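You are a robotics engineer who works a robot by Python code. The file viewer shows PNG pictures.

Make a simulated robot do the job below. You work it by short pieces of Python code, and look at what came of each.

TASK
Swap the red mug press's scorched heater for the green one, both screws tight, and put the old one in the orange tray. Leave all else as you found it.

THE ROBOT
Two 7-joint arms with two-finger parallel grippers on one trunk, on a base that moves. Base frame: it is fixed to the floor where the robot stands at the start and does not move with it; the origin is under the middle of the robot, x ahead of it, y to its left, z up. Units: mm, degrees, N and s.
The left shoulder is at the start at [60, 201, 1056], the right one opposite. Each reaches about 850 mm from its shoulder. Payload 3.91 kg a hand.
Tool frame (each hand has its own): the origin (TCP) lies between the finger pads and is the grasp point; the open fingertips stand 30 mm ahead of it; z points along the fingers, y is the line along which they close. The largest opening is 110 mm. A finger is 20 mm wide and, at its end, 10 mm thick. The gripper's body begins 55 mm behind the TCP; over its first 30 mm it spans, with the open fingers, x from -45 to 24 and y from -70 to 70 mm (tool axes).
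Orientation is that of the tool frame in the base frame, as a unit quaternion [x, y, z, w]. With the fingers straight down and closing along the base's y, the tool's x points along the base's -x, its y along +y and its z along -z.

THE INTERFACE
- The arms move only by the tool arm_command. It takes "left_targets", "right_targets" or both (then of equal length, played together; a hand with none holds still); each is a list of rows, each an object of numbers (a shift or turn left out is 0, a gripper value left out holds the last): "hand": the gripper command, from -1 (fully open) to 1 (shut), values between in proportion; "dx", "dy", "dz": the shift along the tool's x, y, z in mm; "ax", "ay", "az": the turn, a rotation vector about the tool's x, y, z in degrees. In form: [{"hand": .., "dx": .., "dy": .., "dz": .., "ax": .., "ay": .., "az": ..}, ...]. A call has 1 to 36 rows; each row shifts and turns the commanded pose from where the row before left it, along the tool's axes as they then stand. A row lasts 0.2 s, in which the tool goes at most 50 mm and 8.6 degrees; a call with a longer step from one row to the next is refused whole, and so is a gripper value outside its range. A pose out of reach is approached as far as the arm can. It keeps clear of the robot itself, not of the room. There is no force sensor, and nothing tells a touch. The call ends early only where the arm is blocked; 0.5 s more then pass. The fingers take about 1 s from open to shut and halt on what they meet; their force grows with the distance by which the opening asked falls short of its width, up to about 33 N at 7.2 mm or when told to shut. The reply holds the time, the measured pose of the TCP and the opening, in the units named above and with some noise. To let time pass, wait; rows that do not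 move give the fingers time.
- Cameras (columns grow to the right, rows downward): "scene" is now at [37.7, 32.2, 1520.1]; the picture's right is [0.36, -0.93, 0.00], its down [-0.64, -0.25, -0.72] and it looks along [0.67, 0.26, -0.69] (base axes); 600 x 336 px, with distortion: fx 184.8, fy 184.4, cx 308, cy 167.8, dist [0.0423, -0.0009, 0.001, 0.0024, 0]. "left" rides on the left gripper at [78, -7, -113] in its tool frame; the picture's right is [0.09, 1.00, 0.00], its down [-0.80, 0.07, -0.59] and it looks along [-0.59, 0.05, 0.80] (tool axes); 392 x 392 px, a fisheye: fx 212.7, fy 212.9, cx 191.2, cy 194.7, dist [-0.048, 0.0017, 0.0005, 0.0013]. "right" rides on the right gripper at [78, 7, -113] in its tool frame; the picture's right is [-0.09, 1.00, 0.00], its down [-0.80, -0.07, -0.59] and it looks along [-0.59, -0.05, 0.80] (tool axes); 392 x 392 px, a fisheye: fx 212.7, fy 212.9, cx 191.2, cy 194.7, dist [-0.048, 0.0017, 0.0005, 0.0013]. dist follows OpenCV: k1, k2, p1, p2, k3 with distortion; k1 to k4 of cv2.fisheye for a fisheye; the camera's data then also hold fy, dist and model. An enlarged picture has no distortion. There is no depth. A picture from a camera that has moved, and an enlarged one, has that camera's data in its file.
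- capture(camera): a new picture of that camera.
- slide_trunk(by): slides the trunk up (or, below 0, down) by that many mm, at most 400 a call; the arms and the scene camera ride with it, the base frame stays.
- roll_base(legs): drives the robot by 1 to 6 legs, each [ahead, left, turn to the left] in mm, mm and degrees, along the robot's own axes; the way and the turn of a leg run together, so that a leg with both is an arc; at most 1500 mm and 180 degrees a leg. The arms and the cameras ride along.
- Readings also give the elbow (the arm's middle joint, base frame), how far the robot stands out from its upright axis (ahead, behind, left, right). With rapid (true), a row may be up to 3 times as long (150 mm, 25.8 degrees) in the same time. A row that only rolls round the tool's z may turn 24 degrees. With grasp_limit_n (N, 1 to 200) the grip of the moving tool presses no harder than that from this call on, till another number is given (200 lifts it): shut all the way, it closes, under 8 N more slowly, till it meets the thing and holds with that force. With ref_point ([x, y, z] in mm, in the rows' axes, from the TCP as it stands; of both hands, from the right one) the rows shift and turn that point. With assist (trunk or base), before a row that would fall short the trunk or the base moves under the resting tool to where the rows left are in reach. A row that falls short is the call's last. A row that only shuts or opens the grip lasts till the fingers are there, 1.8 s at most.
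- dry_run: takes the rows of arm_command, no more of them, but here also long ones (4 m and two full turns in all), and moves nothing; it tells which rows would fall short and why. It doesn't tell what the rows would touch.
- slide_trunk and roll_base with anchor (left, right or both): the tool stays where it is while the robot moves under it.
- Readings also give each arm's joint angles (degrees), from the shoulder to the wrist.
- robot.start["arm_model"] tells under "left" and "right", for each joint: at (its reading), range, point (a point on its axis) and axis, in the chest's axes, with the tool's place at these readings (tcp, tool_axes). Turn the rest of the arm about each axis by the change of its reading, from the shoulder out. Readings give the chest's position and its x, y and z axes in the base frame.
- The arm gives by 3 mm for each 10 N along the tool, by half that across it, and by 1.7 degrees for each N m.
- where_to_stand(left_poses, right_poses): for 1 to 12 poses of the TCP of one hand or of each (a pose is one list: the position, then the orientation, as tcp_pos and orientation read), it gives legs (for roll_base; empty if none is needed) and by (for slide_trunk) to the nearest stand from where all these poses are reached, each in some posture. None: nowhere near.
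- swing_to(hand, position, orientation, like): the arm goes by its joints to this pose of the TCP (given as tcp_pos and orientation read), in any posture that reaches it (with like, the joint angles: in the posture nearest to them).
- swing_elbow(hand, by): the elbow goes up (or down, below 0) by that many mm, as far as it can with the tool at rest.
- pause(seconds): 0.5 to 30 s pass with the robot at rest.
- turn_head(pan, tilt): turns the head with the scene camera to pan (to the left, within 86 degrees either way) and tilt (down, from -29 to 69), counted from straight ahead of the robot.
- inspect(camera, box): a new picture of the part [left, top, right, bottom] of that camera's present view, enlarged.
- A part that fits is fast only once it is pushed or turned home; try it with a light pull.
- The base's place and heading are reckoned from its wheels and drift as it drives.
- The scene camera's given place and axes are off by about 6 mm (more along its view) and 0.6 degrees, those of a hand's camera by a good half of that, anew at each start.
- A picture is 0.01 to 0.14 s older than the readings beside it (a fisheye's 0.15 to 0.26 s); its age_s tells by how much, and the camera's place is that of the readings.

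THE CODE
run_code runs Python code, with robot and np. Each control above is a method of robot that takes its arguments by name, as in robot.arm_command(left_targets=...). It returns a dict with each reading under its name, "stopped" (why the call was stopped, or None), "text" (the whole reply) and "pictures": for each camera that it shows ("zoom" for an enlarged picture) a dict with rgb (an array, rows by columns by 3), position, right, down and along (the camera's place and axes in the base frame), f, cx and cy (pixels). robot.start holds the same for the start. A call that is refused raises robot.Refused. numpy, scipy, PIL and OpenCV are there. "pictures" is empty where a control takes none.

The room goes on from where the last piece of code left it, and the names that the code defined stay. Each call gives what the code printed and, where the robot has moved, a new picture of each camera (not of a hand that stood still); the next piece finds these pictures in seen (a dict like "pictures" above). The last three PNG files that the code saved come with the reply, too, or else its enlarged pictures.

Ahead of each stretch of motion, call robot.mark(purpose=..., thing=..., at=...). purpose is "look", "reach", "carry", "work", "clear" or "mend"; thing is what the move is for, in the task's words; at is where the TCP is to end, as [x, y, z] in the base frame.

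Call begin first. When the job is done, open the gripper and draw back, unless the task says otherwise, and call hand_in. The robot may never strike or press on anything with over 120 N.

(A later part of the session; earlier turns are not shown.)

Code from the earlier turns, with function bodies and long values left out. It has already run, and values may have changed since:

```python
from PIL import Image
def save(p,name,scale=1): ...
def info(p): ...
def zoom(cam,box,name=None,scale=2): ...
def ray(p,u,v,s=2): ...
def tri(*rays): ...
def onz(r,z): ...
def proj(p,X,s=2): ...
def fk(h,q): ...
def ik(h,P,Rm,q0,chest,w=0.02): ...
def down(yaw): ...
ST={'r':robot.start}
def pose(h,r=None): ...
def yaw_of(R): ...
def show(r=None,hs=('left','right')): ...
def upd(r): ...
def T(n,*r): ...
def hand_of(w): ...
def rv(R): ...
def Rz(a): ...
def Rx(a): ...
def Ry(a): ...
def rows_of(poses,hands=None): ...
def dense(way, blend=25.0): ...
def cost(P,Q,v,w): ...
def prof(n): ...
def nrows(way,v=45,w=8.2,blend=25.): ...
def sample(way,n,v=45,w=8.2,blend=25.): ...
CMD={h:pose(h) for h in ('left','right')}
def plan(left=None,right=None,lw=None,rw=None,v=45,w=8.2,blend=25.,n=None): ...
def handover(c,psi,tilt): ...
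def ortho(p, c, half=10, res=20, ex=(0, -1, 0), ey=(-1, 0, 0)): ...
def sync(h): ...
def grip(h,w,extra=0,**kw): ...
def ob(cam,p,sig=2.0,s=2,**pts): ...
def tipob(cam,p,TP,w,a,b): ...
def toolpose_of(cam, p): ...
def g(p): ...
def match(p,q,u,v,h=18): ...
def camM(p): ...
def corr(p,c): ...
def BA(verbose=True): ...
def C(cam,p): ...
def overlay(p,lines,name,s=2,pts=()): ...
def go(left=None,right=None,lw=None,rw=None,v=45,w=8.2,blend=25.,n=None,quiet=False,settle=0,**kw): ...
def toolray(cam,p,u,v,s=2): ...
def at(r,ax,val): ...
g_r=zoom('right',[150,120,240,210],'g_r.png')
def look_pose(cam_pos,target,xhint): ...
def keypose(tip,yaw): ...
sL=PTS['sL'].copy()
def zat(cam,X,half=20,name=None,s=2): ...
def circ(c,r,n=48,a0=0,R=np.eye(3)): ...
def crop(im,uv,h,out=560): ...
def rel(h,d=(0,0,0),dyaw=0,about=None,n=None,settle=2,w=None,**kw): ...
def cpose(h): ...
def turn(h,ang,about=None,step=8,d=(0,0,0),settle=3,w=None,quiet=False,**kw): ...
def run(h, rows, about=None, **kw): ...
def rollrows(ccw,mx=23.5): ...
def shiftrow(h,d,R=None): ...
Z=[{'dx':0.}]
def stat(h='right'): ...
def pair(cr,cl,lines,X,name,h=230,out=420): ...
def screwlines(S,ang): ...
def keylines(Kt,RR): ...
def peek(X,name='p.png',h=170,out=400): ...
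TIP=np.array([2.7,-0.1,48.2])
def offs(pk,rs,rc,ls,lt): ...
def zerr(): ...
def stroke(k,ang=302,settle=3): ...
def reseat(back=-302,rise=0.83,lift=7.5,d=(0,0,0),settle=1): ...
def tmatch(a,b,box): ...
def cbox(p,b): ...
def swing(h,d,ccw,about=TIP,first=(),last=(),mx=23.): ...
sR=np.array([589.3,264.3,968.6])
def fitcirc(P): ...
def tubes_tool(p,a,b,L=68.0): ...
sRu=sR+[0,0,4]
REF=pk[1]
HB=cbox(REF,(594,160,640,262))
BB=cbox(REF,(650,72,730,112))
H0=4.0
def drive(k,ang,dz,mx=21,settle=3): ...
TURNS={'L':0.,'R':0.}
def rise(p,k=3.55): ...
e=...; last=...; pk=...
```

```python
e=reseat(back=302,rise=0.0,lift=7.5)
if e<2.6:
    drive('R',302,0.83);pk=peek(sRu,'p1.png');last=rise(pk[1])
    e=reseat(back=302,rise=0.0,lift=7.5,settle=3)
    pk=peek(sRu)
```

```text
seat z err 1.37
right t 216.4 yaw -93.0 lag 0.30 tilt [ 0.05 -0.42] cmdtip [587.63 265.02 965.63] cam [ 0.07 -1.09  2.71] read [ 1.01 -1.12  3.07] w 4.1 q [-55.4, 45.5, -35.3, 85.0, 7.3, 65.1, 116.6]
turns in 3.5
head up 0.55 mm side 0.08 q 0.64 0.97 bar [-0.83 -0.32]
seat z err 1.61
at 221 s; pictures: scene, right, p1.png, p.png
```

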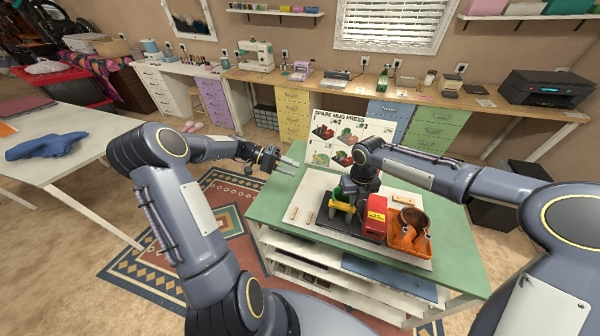

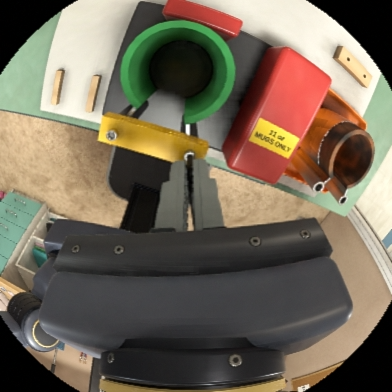

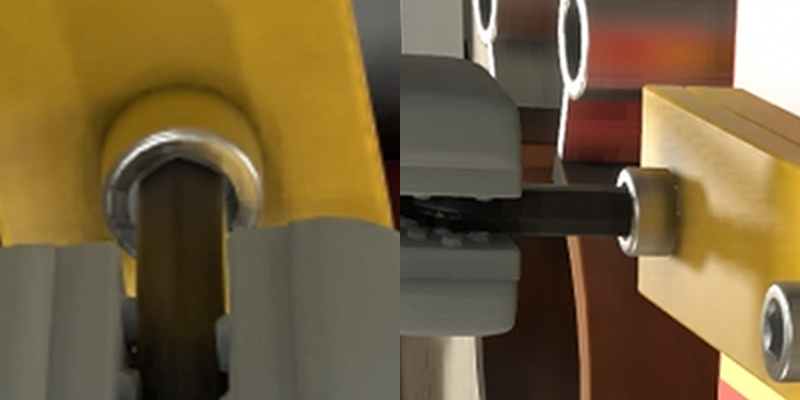

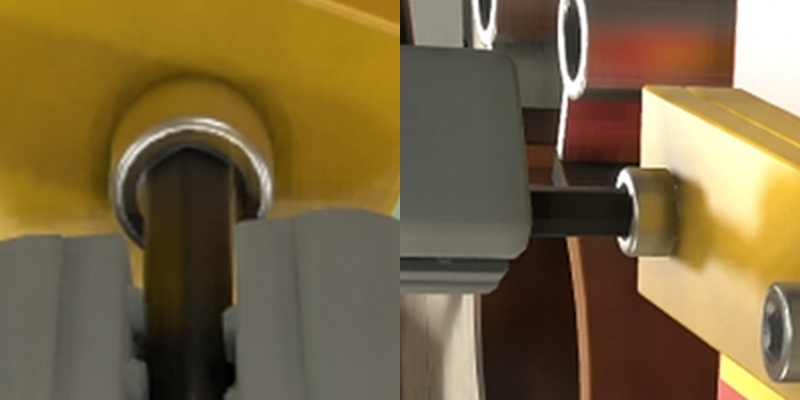

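```python
def lagw():
    P_,R_=cpose('right');R2=pose('right')[1]
    return -0.5*(rv(CMD['right'][1]@R_.T)[2]+rv(CMD['right'][1]@R2.T)[2]),ST['r']['right_grip_width']
def creep(k,step=12,nmax=14,wstop=4.45,lstop=0.75):
    for i in range(nmax):
        run('right',[{'az':step}],TIP);TURNS[k]+=step
        l,w=lagw();print('turns %.3f yaw %.0f lag %.2f w %.1f j7 %.1f'%(TURNS[k]/360,yaw_of(CMD['right'][1]),l,w,ST['r']['right_joint angles'][6]))
        if w>=wstop or l>lstop or ST['r']['stopped']: return True
    return False
drive('R',132,0.4,settle=0);print(lagw())
if lagw()[1]<4.45: creep('R')
pk=peek(sRu);rise(pk[1])
```

```text
right t 223.1 yaw 77.0 lag -0.02 tilt [-0.   -0.49] cmdtip [587.63 265.02 965.23] cam [1.27 0.16 0.79] read [0.86 0.22 2.37] w 4.1 q [-31.2, 41.5, 4.0, 84.0, -20.6, 67.7, -32.5]
turns in 3.861111111111111
(np.float64(0.054216739009623136), 4.1)
turns 3.894 yaw 65 lag -0.27 w 4.1 j7 -21.9
turns 3.928 yaw 53 lag -0.12 w 4.1 j7 -11.4
turns 3.961 yaw 41 lag 0.12 w 4.1 j7 -0.7
turns 3.994 yaw 29 lag -0.12 w 4.1 j7 9.9
turns 4.028 yaw 17 lag 0.12 w 4.1 j7 20.5
turns 4.061 yaw 5 lag 0.34 w 4.4 j7 30.8
turns 4.094 yaw -7 lag 0.54 w 4.5 j7 40.9
head up 0.18 mm side -0.16 q 0.62 0.97 bar [ 0.13 -1.39]
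at 227 s; pictures: scene, right, p.png
```

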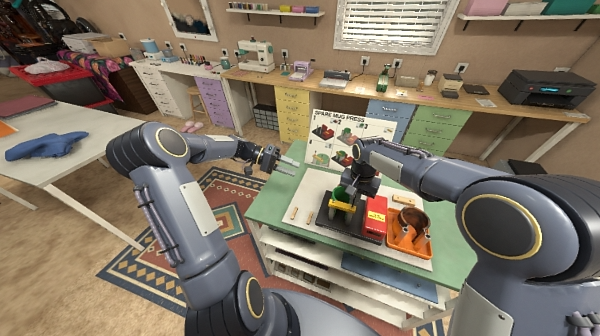

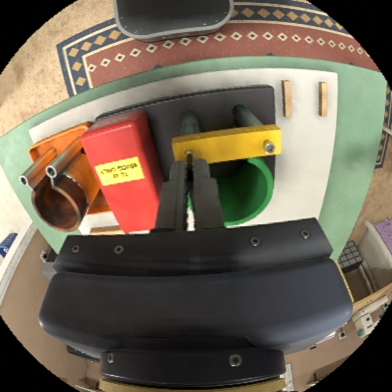

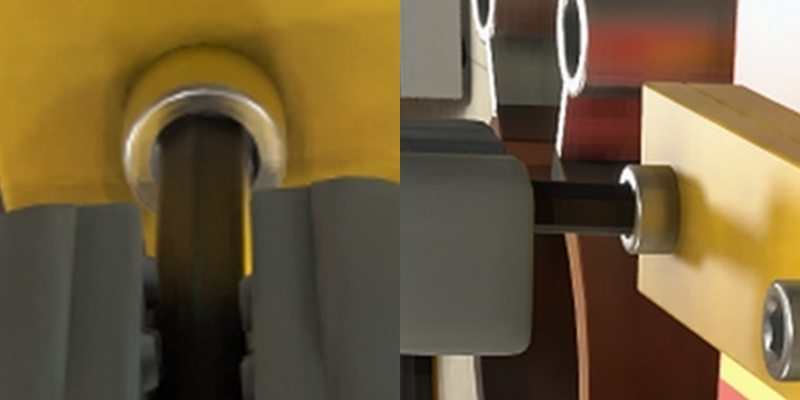

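```python
upd(robot.pause(seconds=0.5));print(lagw())
P_,R_=cpose('right');endp=P_+R_@[2.7-92.4,0,15.6]
e_l=zat('left',P_+R_@[-45,0,25],42)
overlay(C('left',e_l),[[P_+R_@TIP,P_+R_@[2.7,0,15.6],endp]],'e_l.png')
e_r2=zoom('right',[165,135,215,235],'e_r.png')
e_s=zat('scene',P_+R_@[-45,0,25],22);overlay(C('scene',e_s),[[P_+R_@TIP,P_+R_@[2.7,0,15.6],endp]],'e_s.png')
```

```text
(np.float64(0.4236588641941258), 4.5)
at 227 s; pictures: scene, e_l.png, e_r.png, e_s.png
```

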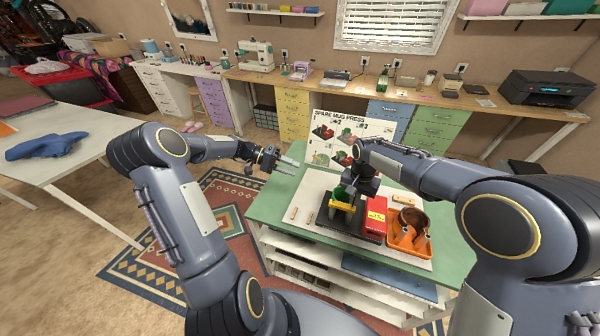

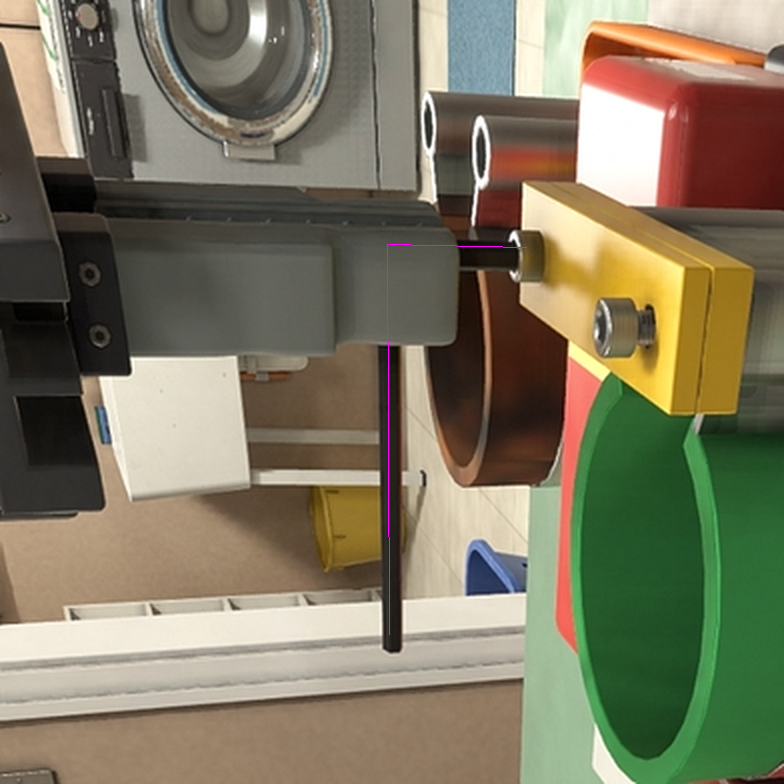

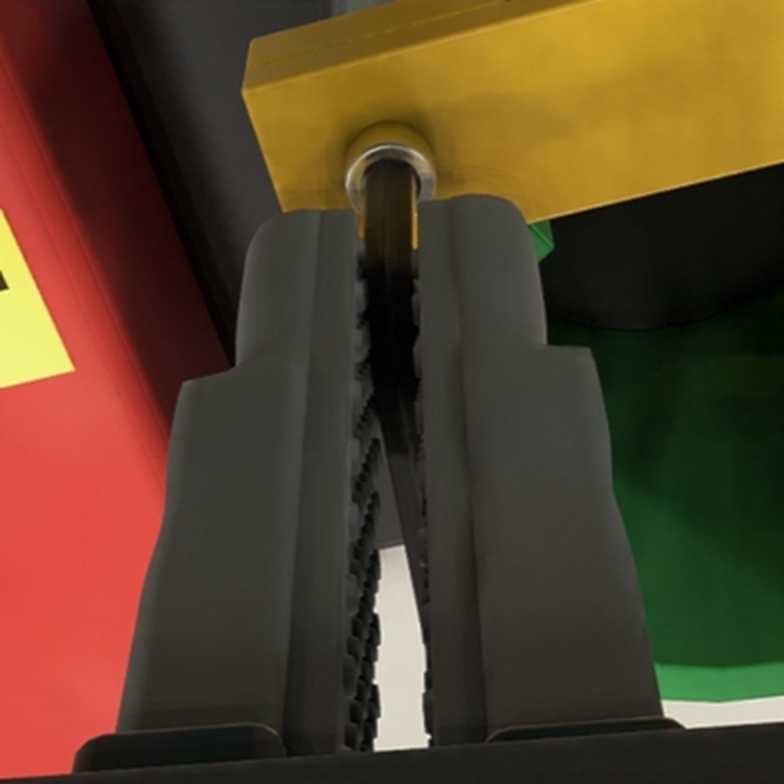

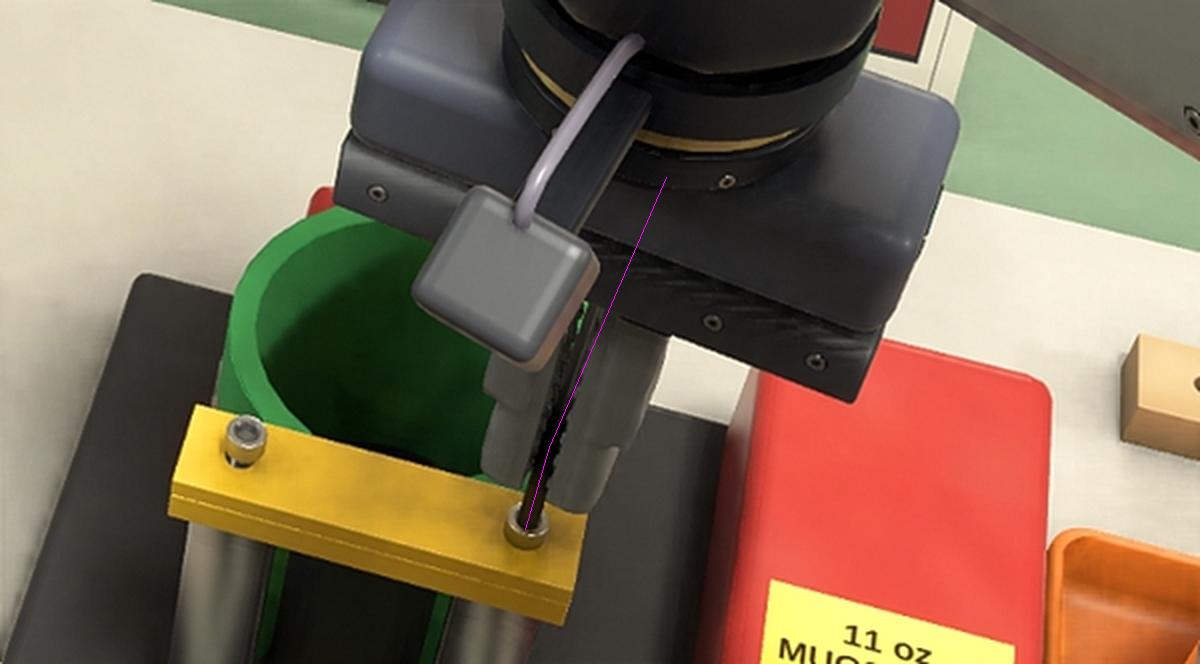

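```python
def twist(p,a,b):
    A=at(toolray('right',p,*a),2,15.6);B=at(toolray('right',p,*b),2,15.6);print(A,B);return np.degrees(np.arctan2(B[1]-A[1],A[0]-B[0]))
print('base',twist(g_r,(340,650),(352,780)),'now',twist(e_r2,(383,440),(428,640)))
run('right',[{'az':4.},{'az':4.}]+Z*3,TIP);TURNS['R']+=8;print(lagw());stat()
e_r3=zoom('right',[165,135,215,235])
Image.fromarray(np.hstack([e_r2['rgb'][:,120:280],e_r3['rgb'][:,120:280]]).astype(np.uint8)).resize((640,784),Image.LANCZOS).point(lambda x:255*(x/255)**0.6).save('cmp.png')
```

```text
[-13.12  -2.22  15.6 ] [-28.8   -2.56  15.6 ]
[-9.86 -2.07 15.6 ] [-36.26   0.17  15.6 ]
base -1.2579105703898639 now 4.867185306807412
(np.float64(0.6224571551349009), 4.8)
right t 228.4 yaw -15.0 lag -0.61 tilt [-0.2  -0.49] cmdtip [587.63 265.02 965.23] cam [ 0.32 -0.78  1.6 ] read [ 1.04 -1.22  1.77] w 4.8 q [-44.0, 42.4, -16.7, 84.0, -6.8, 65.5, 48.2]
at 228 s; pictures: scene, right, cmp.png
```

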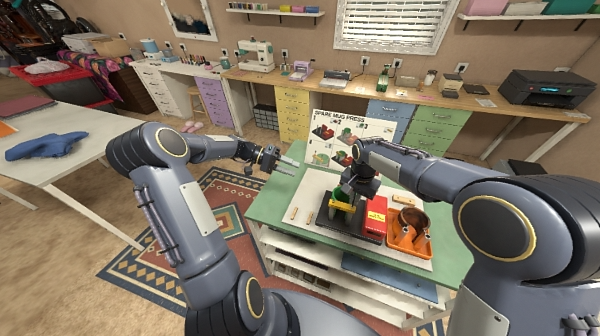

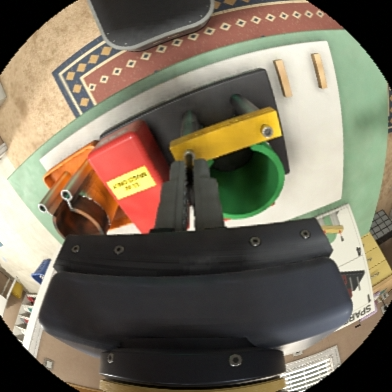

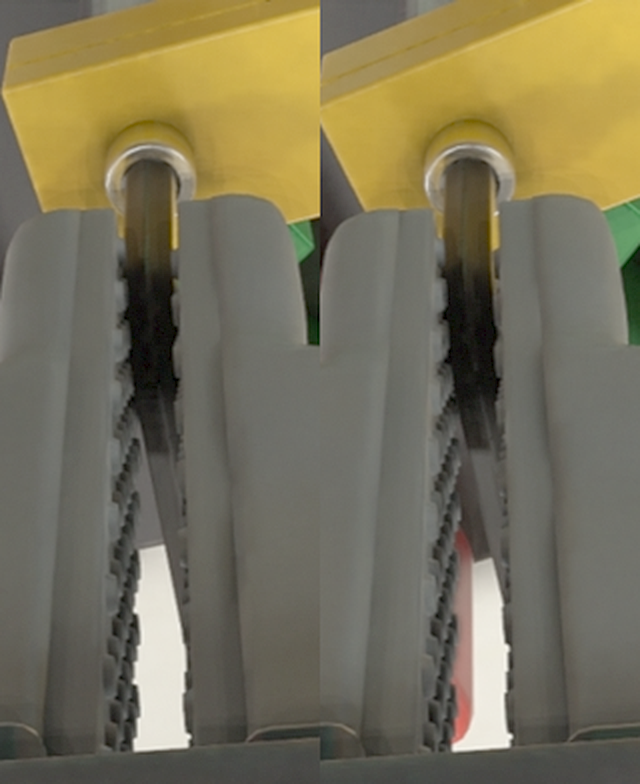

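```python
def avgzoom(cam,box,n=4):
    ps=[zoom(cam,box) for i in range(n)];p=dict(ps[0]);p['rgb']=np.mean([np.asarray(x['rgb'],float) for x in ps],0);return p
hz=avgzoom('right',[179,144,201,166]);print(hz['f'])
im=Image.fromarray((255*(np.clip(hz['rgb'],0,255)/255)**0.5).astype(np.uint8)).resize((784,784),Image.LANCZOS);im.save('hz.png')
print(twist(e_r3,(383,420),(425,590)))
```

```text
1462.4
[-7.52 -1.85 15.6 ] [-29.27   0.42  15.6 ]
5.959778832334073
at 228 s; pictures: hz.png
```

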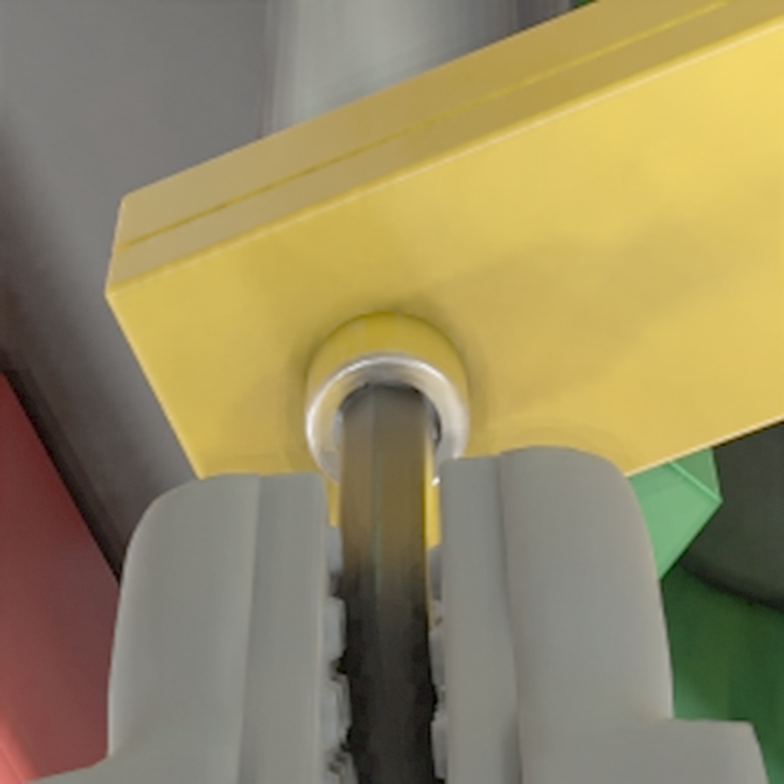

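```python
def gapview(ps,name='cmp.png'):
    Image.fromarray(np.hstack([p['rgb'][:,120:280] for p in ps]).astype(np.uint8)).resize((320*len(ps),784),Image.LANCZOS).point(lambda x:255*(x/255)**0.6).save(name)
run('right',[{'az':5.},{'az':5.}]+Z*3,TIP);TURNS['R']+=10;print(lagw());stat()
e_r4=zoom('right',[165,135,215,235]);gapview([e_r2,e_r3,e_r4])
P_,R_=cpose('right')
e_l=zat('left',P_+R_@[-45,0,25],42)
overlay(C('left',e_l),[[P_+R_@TIP,P_+R_@[2.7,0,15.6],P_+R_@[2.7-92.4,0,15.6]]],'e_l.png')
```

```text
(np.float64(0.904885768791913), 5.9)
right t 229.5 yaw -25.0 lag -0.94 tilt [-0.24 -0.68] cmdtip [587.63 265.02 965.23] cam [ 0.89 -1.31  1.15] read [ 0.88 -0.77  1.67] w 5.9 q [-45.6, 42.6, -19.1, 84.1, -5.2, 65.2, 56.9]
at 230 s; pictures: scene, right, cmp.png, e_l.png
```

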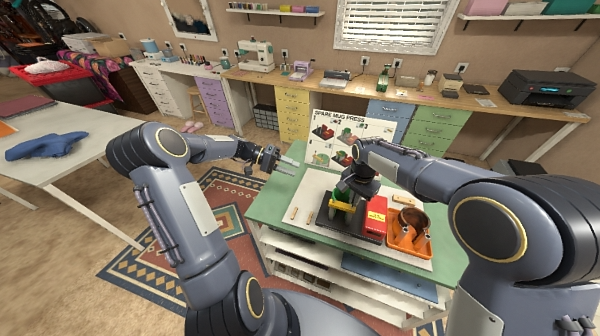

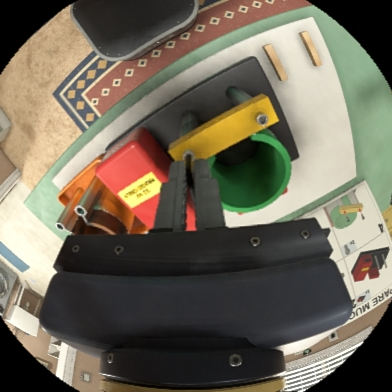

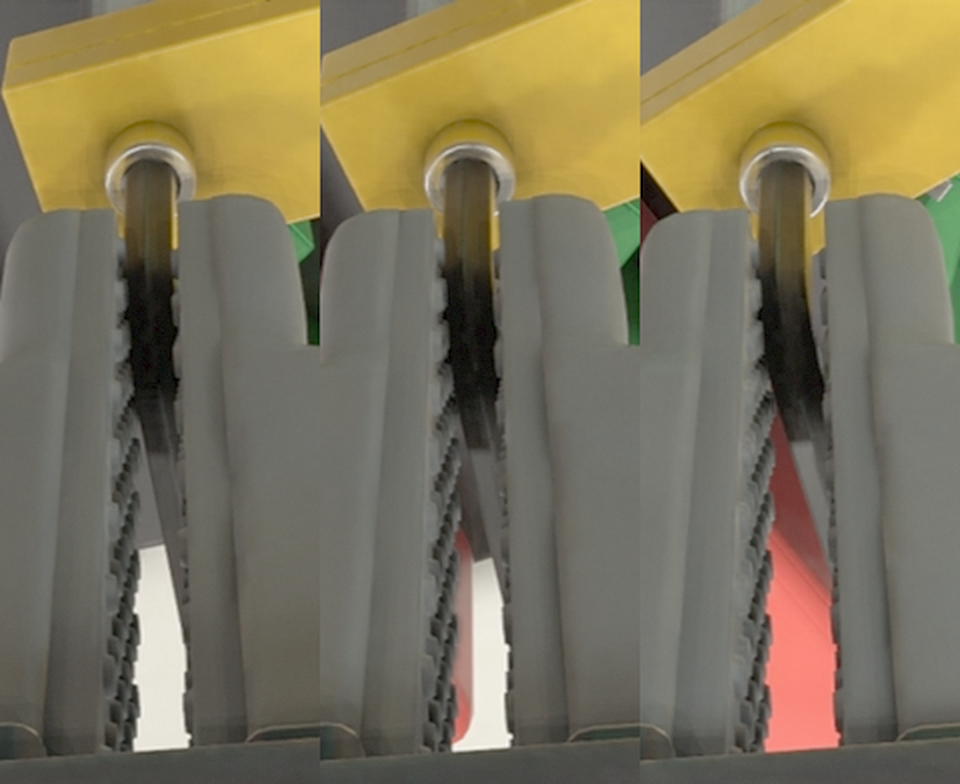

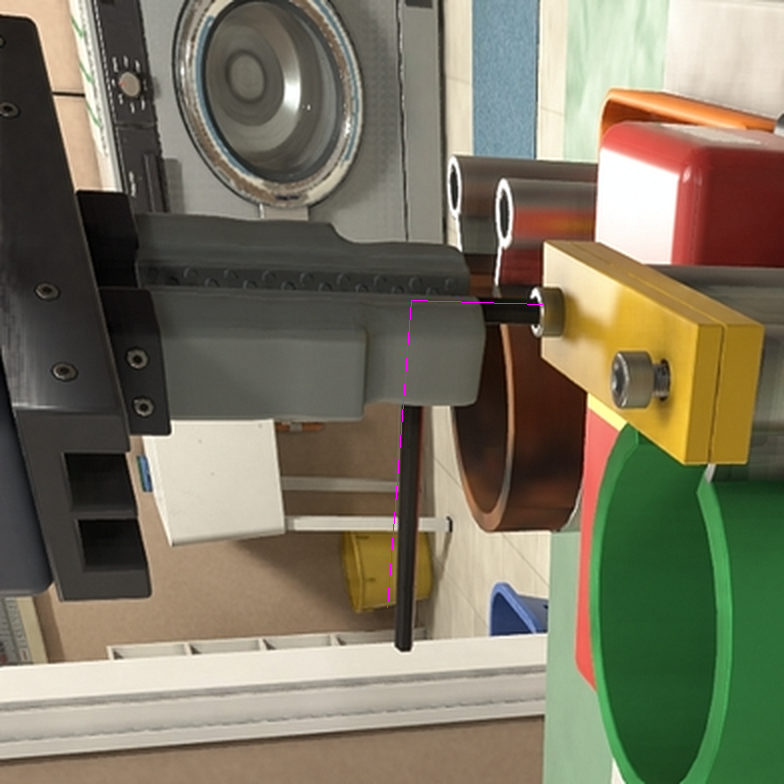

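```python
def heading(p,uv,z=None):
    P_,R_=cpose('right');c=P_+R_@[2.7,0,15.6];X=onz(ray(C('left',p),*uv),c[2])
    o,d=ray(C('left',p),*uv)
    # point on the ray at 92.4 mm from the key's corner
    b=d@(o-c);disc=b*b-((o-c)@(o-c)-92.4**2);out=[]
    for t in (-b-np.sqrt(max(disc,0)),-b+np.sqrt(max(disc,0))):
        v=o+t*d-c;out.append((round(np.degrees(np.arctan2(v[1],v[0])),1),round(v[2],1)))
    return out
print(heading(e_l,(403,649)))
views=[]
for a in ([-7.,-8.],[-6.],[-5.]):
    run('right',[{'az':x} for x in a]+Z*3,TIP);l,w=lagw();print('yaw %.0f lag %.2f w %.1f'%(yaw_of(CMD['right'][1]),l,w))
    views.append(zoom('right',[165,135,215,235]))
    if len(views)>1 and w>=4.35: break
gapview(views)
```

```text
[(np.float64(58.9), np.float64(22.5)), (np.float64(-13.3), np.float64(0.7))]
yaw -10 lag -0.19 w 4.3
yaw -4 lag -0.27 w 4.3
yaw 1 lag -0.40 w 4.3
at 232 s; pictures: scene, right, cmp.png
```

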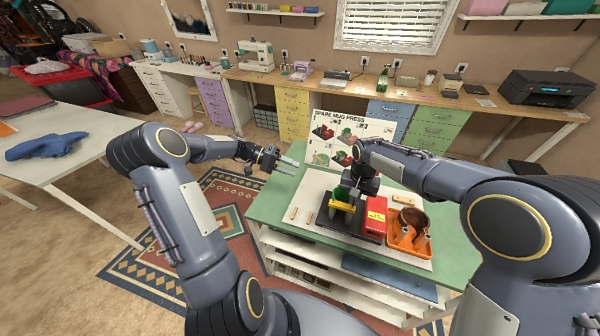

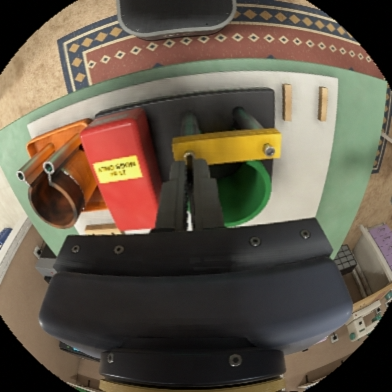

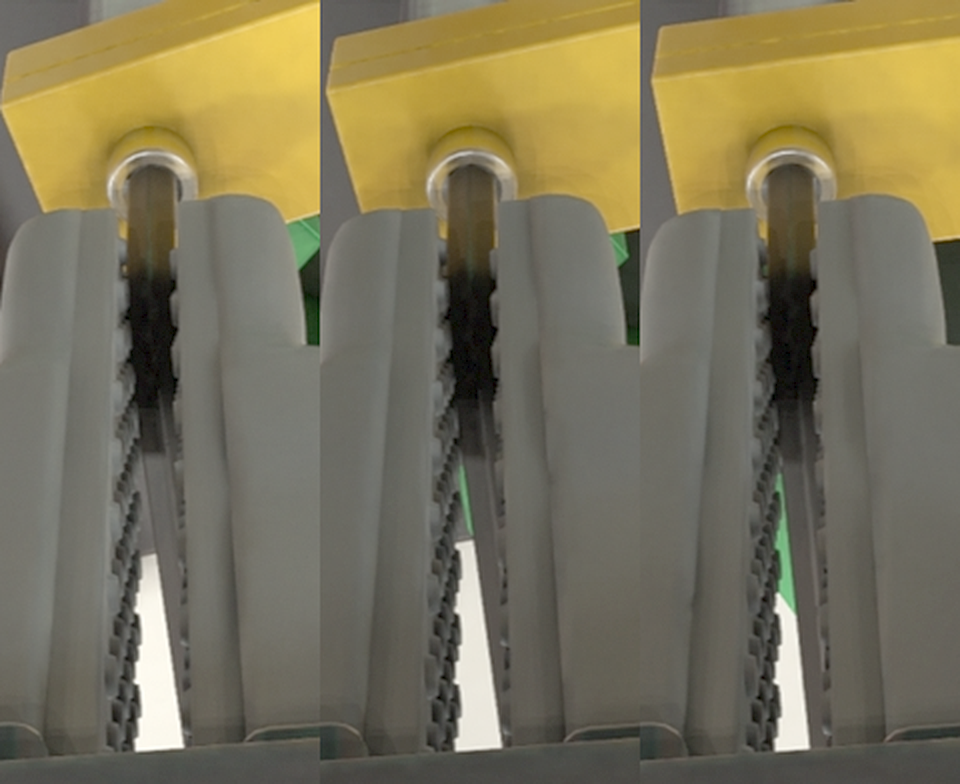

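```python
run('right',[{'dz':-6.},{'dz':-7.}]+Z*3,TIP);stat()
hz=avgzoom('right',[170,128,210,168]);
P_,R_=toolpose_of('right',hz);Sx=onz(ray(C('right',hz),*proj(C('right',hz),sR)),968.4)
def hexview(p,c,name,half=7,res=45):
    a=ortho(p,c,half,res);im=Image.fromarray((255*(a/255)**0.7).astype(np.uint8));im.save(name)
hexview(C('right',hz),Sx,'hz.png');print(Sx)
pk=peek(sR)
```

```text
right t 233.5 yaw 1.0 lag 0.41 tilt [ 0.17 -0.35] cmdtip [587.63 265.02 978.23] cam [ -0.58  -0.73 -11.47] read [ -0.92   0.53 -10.63] w 4.4 q [-41.7, 41.5, -12.8, 84.4, -9.2, 65.6, 35.1]
[589.39 264.3  968.4 ]
at 234 s; pictures: scene, hz.png, p.png
```

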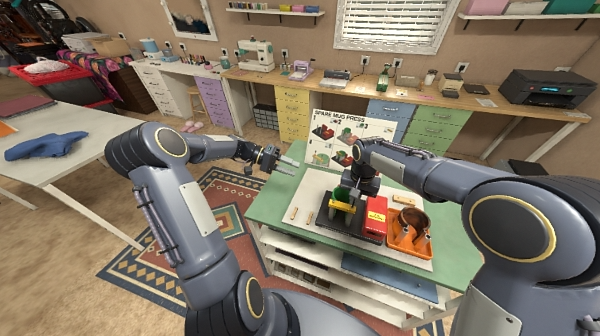

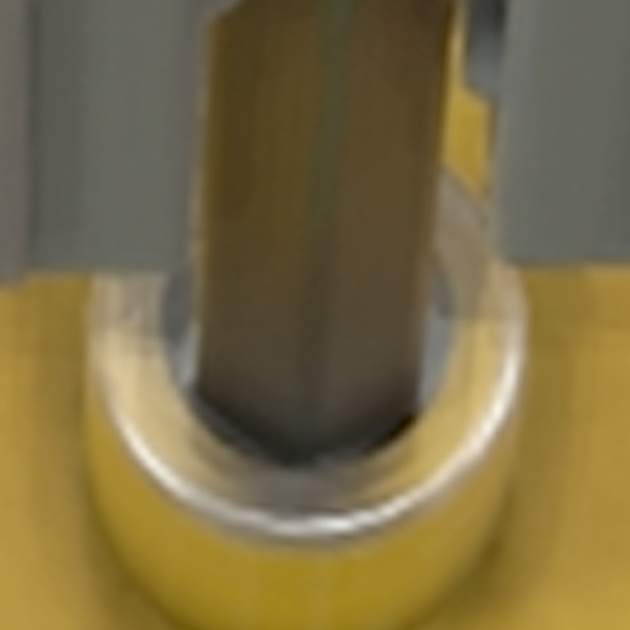

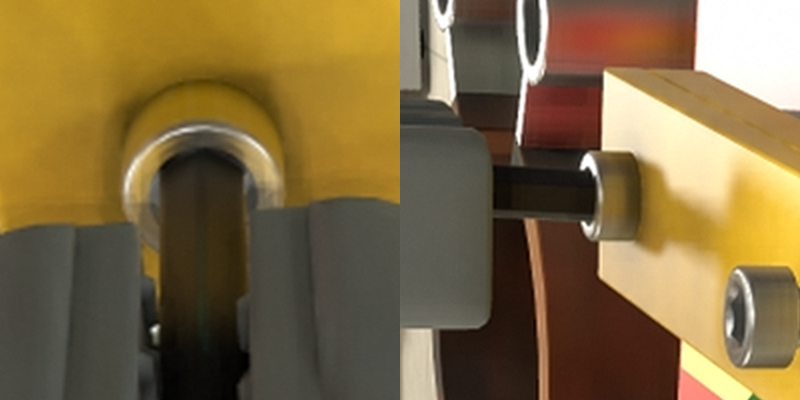

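```python
robot.mark(purpose='mend',thing='right screw',at=(CMD['right'][0]-[0,0,12.5]).tolist())
run('right',[{'dz':6.5},{'dz':6.}]+Z*2,TIP);print(lagw());stat()
robot.mark(purpose='work',thing='right screw',at=CMD['right'][0].tolist())
views=[]
for a in ([6.,6.],[7.],[7.]):
    run('right',[{'az':x} for x in a]+Z*2,TIP);l,w=lagw();print('yaw %.0f lag %.2f w %.1f'%(yaw_of(CMD['right'][1]),l,w))
    views.append(zoom('right',[165,135,215,235]))
gapview(views)
P_,R_=cpose('right')
e_l=zat('left',P_+R_@[-45,0,25],42)
overlay(C('left',e_l),[[P_+R_@TIP,P_+R_@[2.7,0,15.6],P_+R_@[2.7-92.4,0,15.6]]],'e_l.png')
```

```text
(np.float64(-0.3694479661494646), 4.4)
right t 234.4 yaw 1.0 lag 0.31 tilt [ 0.13 -0.54] cmdtip [587.63 265.02 965.73] cam [ 0.4  -1.27  2.2 ] read [-0.02 -0.37  1.47] w 4.4 q [-41.6, 41.8, -12.8, 84.2, -9.3, 65.4, 35.1]
yaw -11 lag -0.06 w 4.2
yaw -18 lag 0.25 w 4.3
yaw -25 lag 0.77 w 5.4
at 237 s; pictures: scene, right, cmp.png, e_l.png
```

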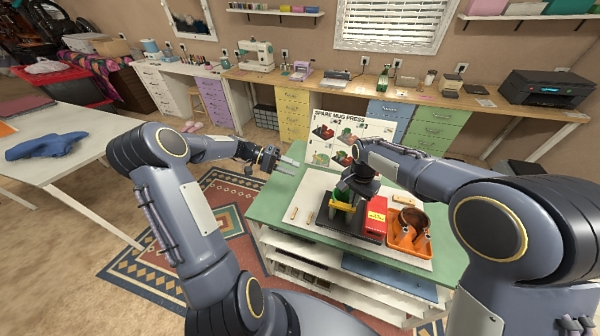

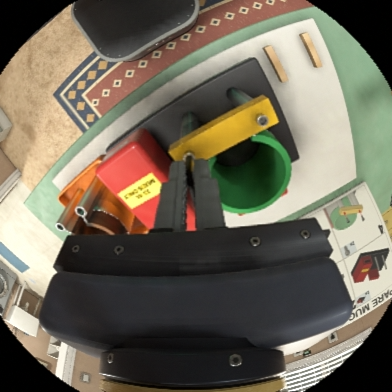

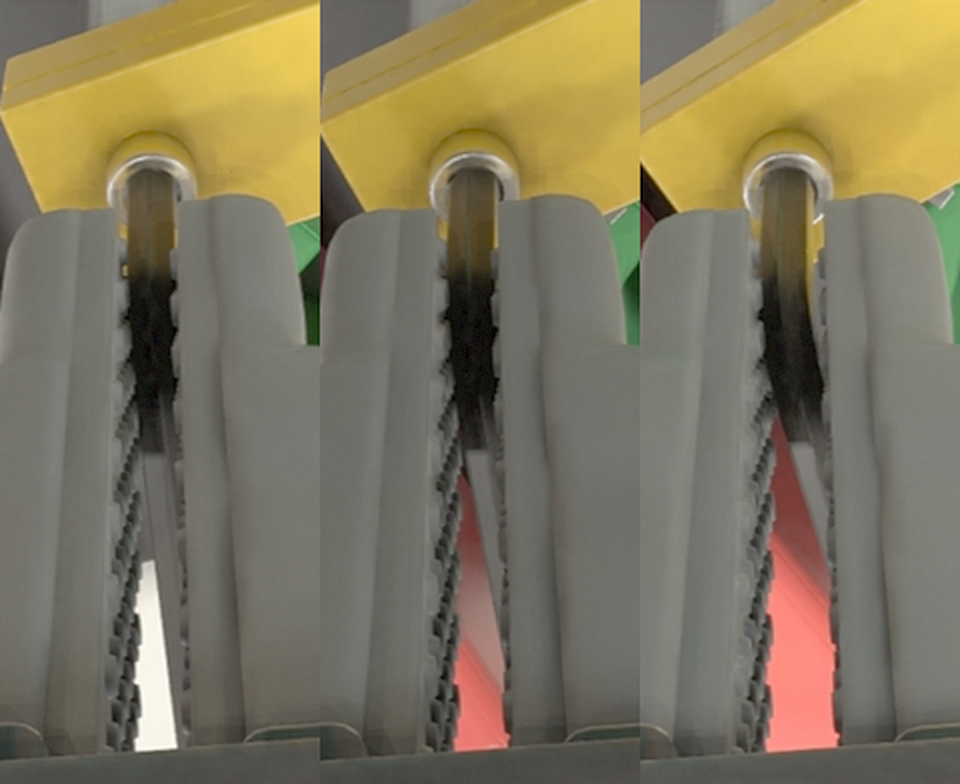

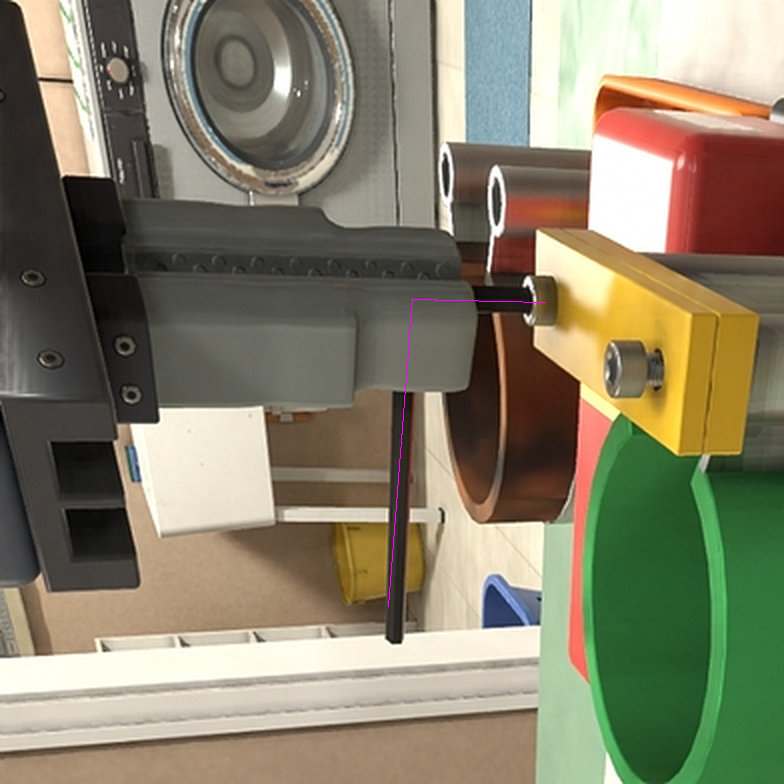

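```python
h1=heading(e_l,(394,641));print(h1)
run('right',[{'az':4.},{'az':4.}]+Z*3,TIP);l,w=lagw();print('yaw %.0f lag %.2f w %.1f'%(yaw_of(CMD['right'][1]),l,w))
LBOX=[168,60,214,106]
P_,R_=cpose('right')
e_l=zat('left',P_+R_@[-45,0,25],42)
overlay(C('left',e_l),[[P_+R_@TIP,P_+R_@[2.7,0,15.6],P_+R_@[2.7-92.4,0,15.6]]],'e_l.png')
```

```text
[(np.float64(60.7), np.float64(24.7)), (np.float64(-15.8), np.float64(2.0))]
yaw -33 lag 1.08 w 7.2
at 238 s; pictures: scene, right, e_l.png
```

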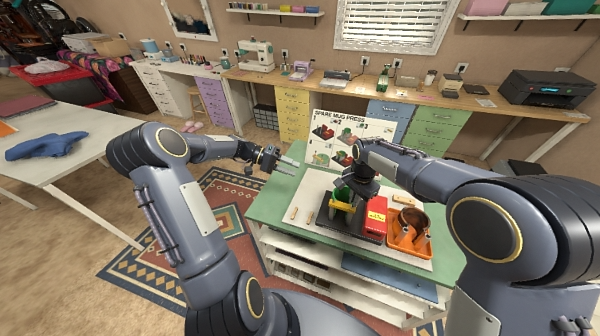

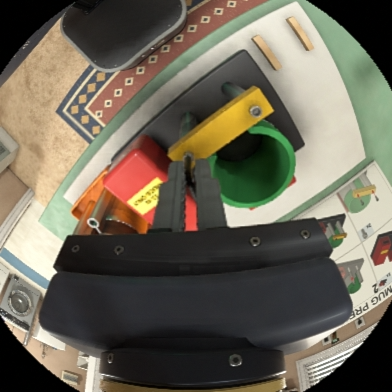

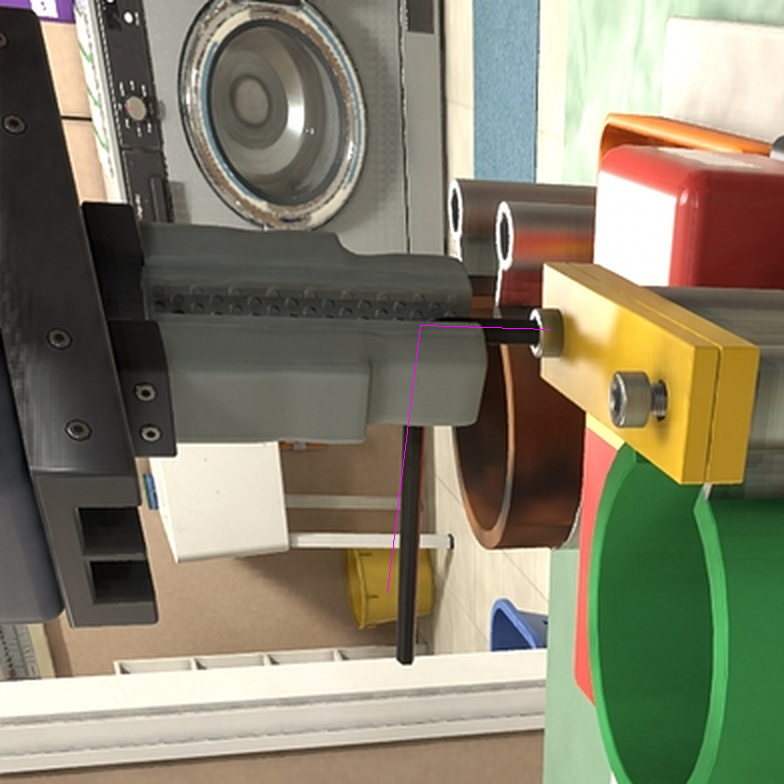

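```python
print(heading(e_l,(405,662)))
run('right',[{'az':-7.},{'az':-7.},{'az':-5.5}]+Z,TIP);print(lagw())
run('right',[{'dz':-3.},{'dz':-2.5}]+Z*2,TIP);e=zerr();print(e,lagw())
pk=peek(sR)
```

```text
[(np.float64(60.0), np.float64(23.9)), (np.float64(-15.1), np.float64(1.5))]
(np.float64(-0.17742224973708703), 4.2)
-0.5769295143181807 (np.float64(-0.20082777220631493), 4.2)
at 240 s; pictures: scene, right, p.png
```

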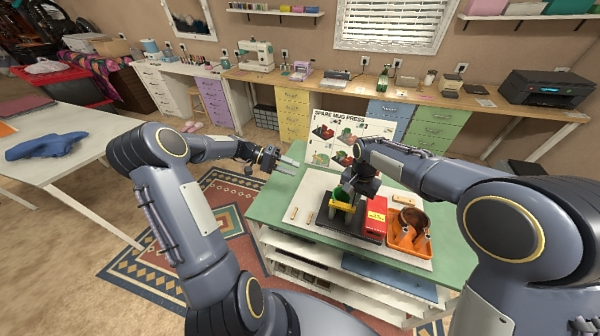

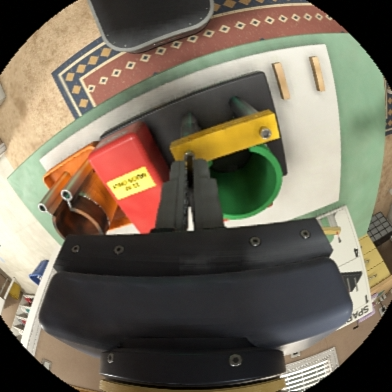

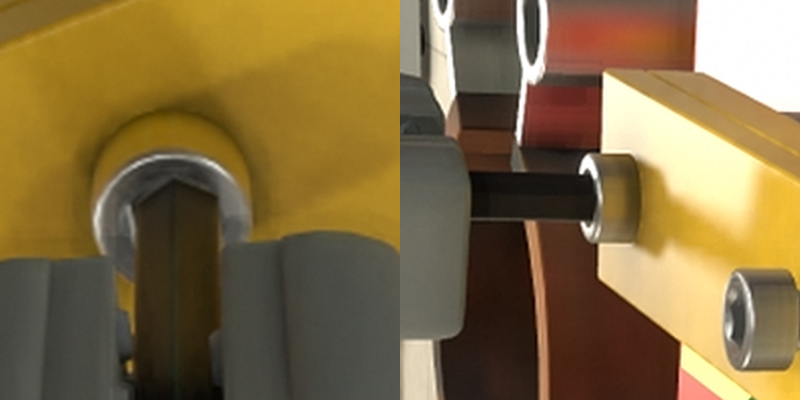

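```python
c=CMD['right'][0]+CMD['right'][1]@TIP
tgt=np.array([584.0,332.8,976.8]);y0=yaw_of(CMD['right'][1])
robot.mark(purpose='carry',thing='hex key',at=(tgt+[0,0,48]).tolist())
swing('right',[tgt[0]-c[0],tgt[1]-c[1],0],197-y0,first=[{'dz':-6.},{'dz':-5.}],last=[{'dz':c[2]+11-tgt[2]}]+Z*3);stat()
sLu=sL+[0,0,3.5]
pk=peek(sLu)
gv=zoom('right',[165,135,215,235]);gapview([gv])
```

```text
right t 243.5 yaw -163.0 lag 0.19 tilt [ 0.07 -0.11] cmdtip [584.  332.8 976.8] cam [ 2.18 -0.13 -0.86] read [ 1.25 -1.01 -1.1 ] w 4.2 q [-22.6, 51.0, 30.3, 75.4, -37.5, 77.9, -136.3]
at 244 s; pictures: scene, right, p.png, cmp.png
```

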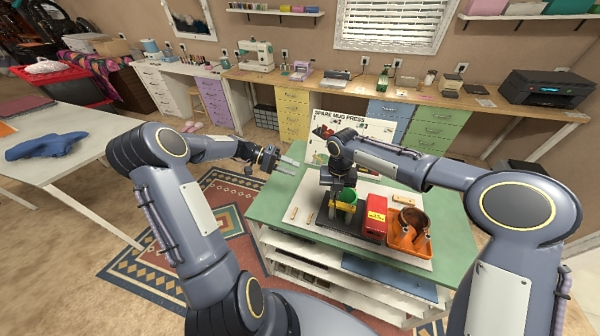

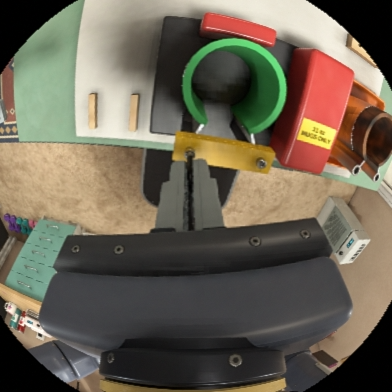

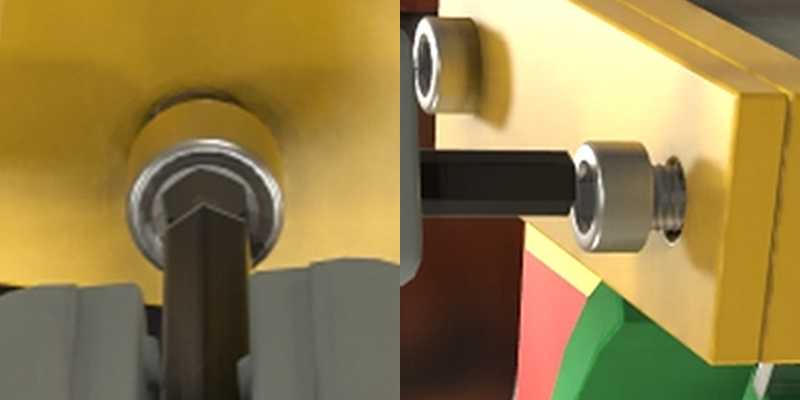

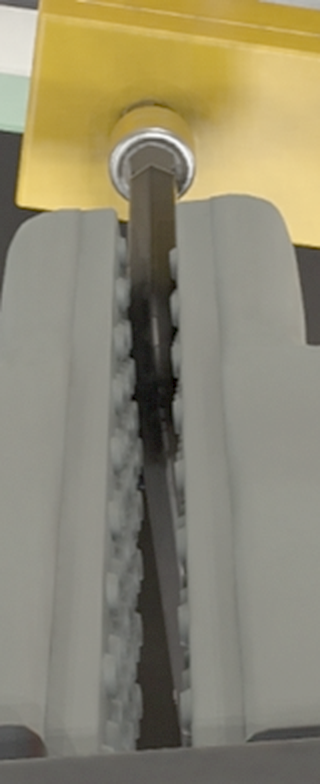

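```python
o=offs(pk,(205,209),(203,203),(586,196),(565,183))
P_,R_=cpose('right')
e_l=zat('left',P_+R_@[-35,0,25],45)
overlay(C('left',e_l),[[P_+R_@TIP,P_+R_@[2.7,0,15.6],P_+R_@[2.7-92.4,0,15.6]]],'e_l.png')
```

```text
screw [585.73 332.37 974.15] [0.27, 0.27] tip in tool [ 0.88  0.08 47.61] [0.18, 0.18] offset [ 1.14  0.35 -2.38]
at 244 s; pictures: e_l.png
```

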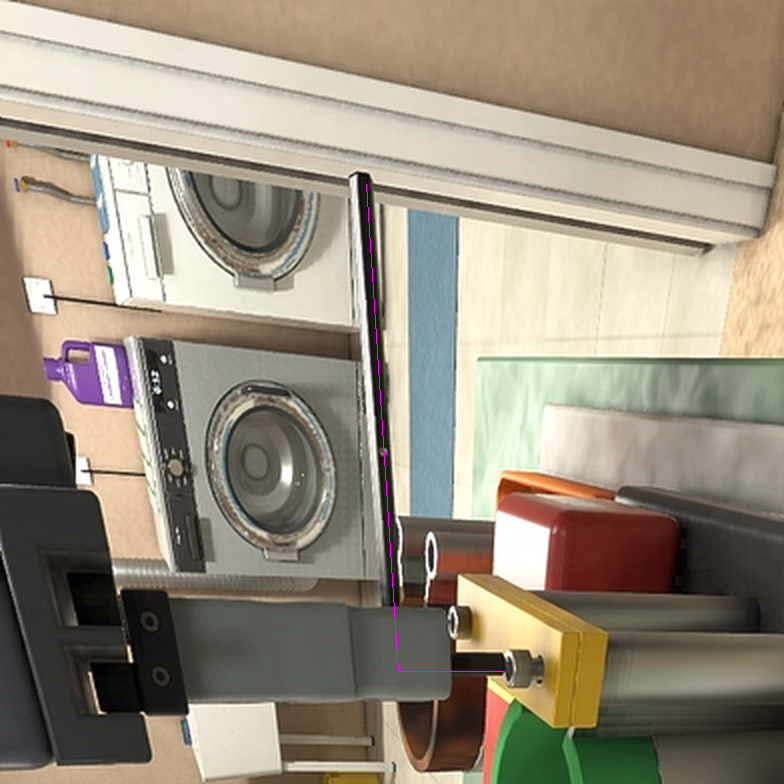

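```python
TIP=np.array([0.9,0.0,47.8])
robot.mark(purpose='work',thing='left screw',at=(CMD['right'][0]+[1,0,-6]).tolist())
run('right',[shiftrow('right',[o[0]+0.1,o[1],-1.0]),{'dz':1.8},{'dz':-o[2]+3.0+1.2-1.0-1.8}]+Z*3,TIP);stat()
pk=peek(sLu)
```

```text
right t 244.8 yaw -163.0 lag 0.17 tilt [ 0.04 -0.09] cmdtip [583.55 332.53 970.62] cam [ 0.81 -0.07 -0.16] read [ 0.61 -0.67 -0.02] w 4.2 q [-22.6, 51.5, 30.1, 75.6, -37.7, 77.2, -136.2]
at 245 s; pictures: scene, right, p.png
```

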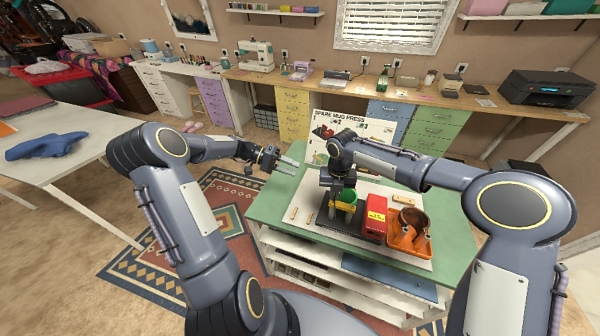

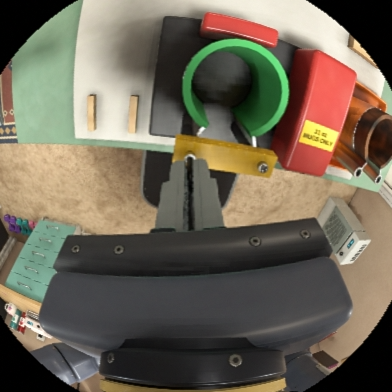

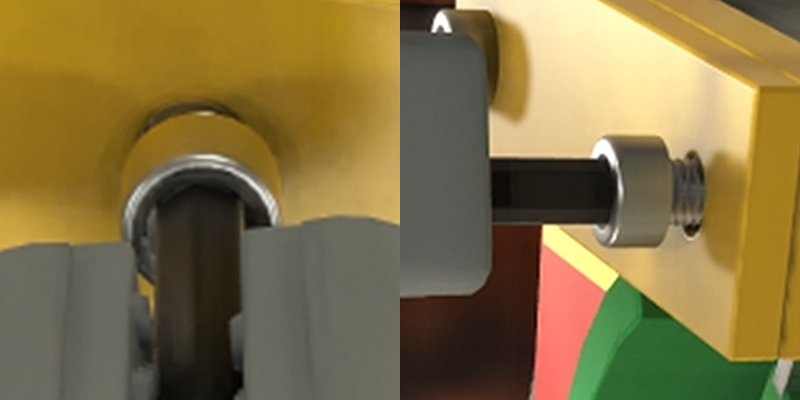

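```python
REF=pk[1];HB=cbox(REF,(596,128,650,256));BB=cbox(REF,(730,60,796,120));H0=4.0
def rise(p,k=4.4):
    sh=(np.array(p['off'])-REF['off'])/2
    d,q=tmatch(REF,p,HB);d0,q0=tmatch(REF,p,BB);x=H0-(d[0]-d0[0])/k
    print('head up %.2f mm'%x,'side %.2f'%((d[1]-d0[1])/5.8),'q %.2f %.2f'%(q,q0),'bar',d0-sh);return x
TURNS['L']=0.
run('right',[{'dz':1.0,'az':5.}],TIP)
drive('L',321,0.9,19);TURNS['L']+=5-4
pk=peek(sLu);last=rise(pk[1])
```

```text
right t 249.8 yaw -129.0 lag 0.37 tilt [ 0.36 -0.31] cmdtip [583.55 332.53 968.72] cam [ 0.86 -0.99  1.83] read [ 1.02 -0.63  0.98] w 4.2 q [-63.8, 55.4, -43.6, 76.0, 19.1, 70.6, 152.7]
turns in 0.8861111111111111
head up 0.87 mm side -16.32 q 0.97 0.97 bar [-10.35  94.01]
at 250 s; pictures: scene, right, p.png
```

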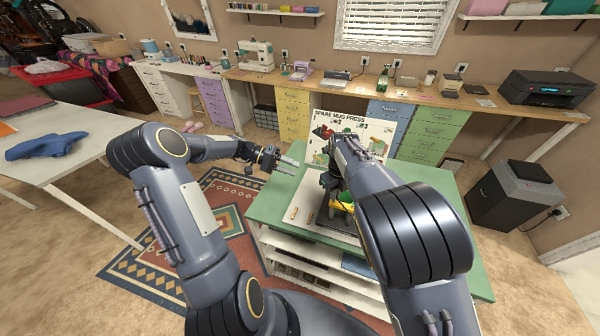

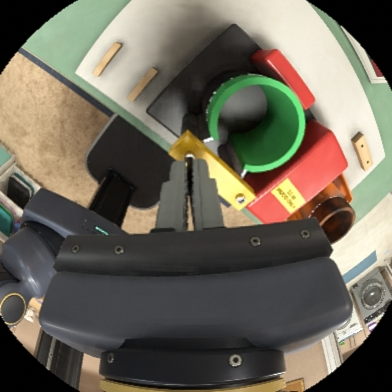

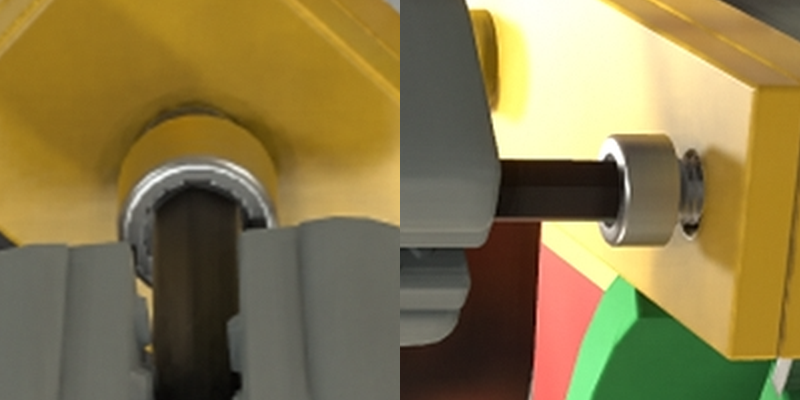

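```python
def rise(p,k=4.4):
    sh=(np.array(p['off'])-REF['off'])/2
    d,q=tmatch(REF,p,HB);d=d-sh;x=H0-d[0]/k
    print('head up %.2f mm'%x,'side %.2f'%(d[1]/5.8),'q %.2f'%q);return x
last=rise(pk[1]);TURNS['L']=321.
for i in range(3):
    e=reseat(back=304,rise=0.0,lift=7.5)
    if e>2.5: pk=peek(sLu);break
    drive('L',304,0.83);TURNS['L']-=2;pk=peek(sLu);x=rise(pk[1])
    if last-x<0.45: break
    last=x
```

```text
head up 3.22 mm side -0.11 q 0.97
seat z err 1.45
right t 258.2 yaw -129.0 lag 0.03 tilt [ 0.33 -0.4 ] cmdtip [583.55 332.53 967.89] cam [1.26 0.13 1.41] read [ 0.92 -0.03  1.51] w 4.2 q [-63.9, 55.5, -43.7, 76.3, 19.3, 70.3, 152.3]
turns in 1.7305555555555556
head up 2.47 mm side -0.02 q 0.97
seat z err 4.22
at 263 s; pictures: scene, right, p.png
```

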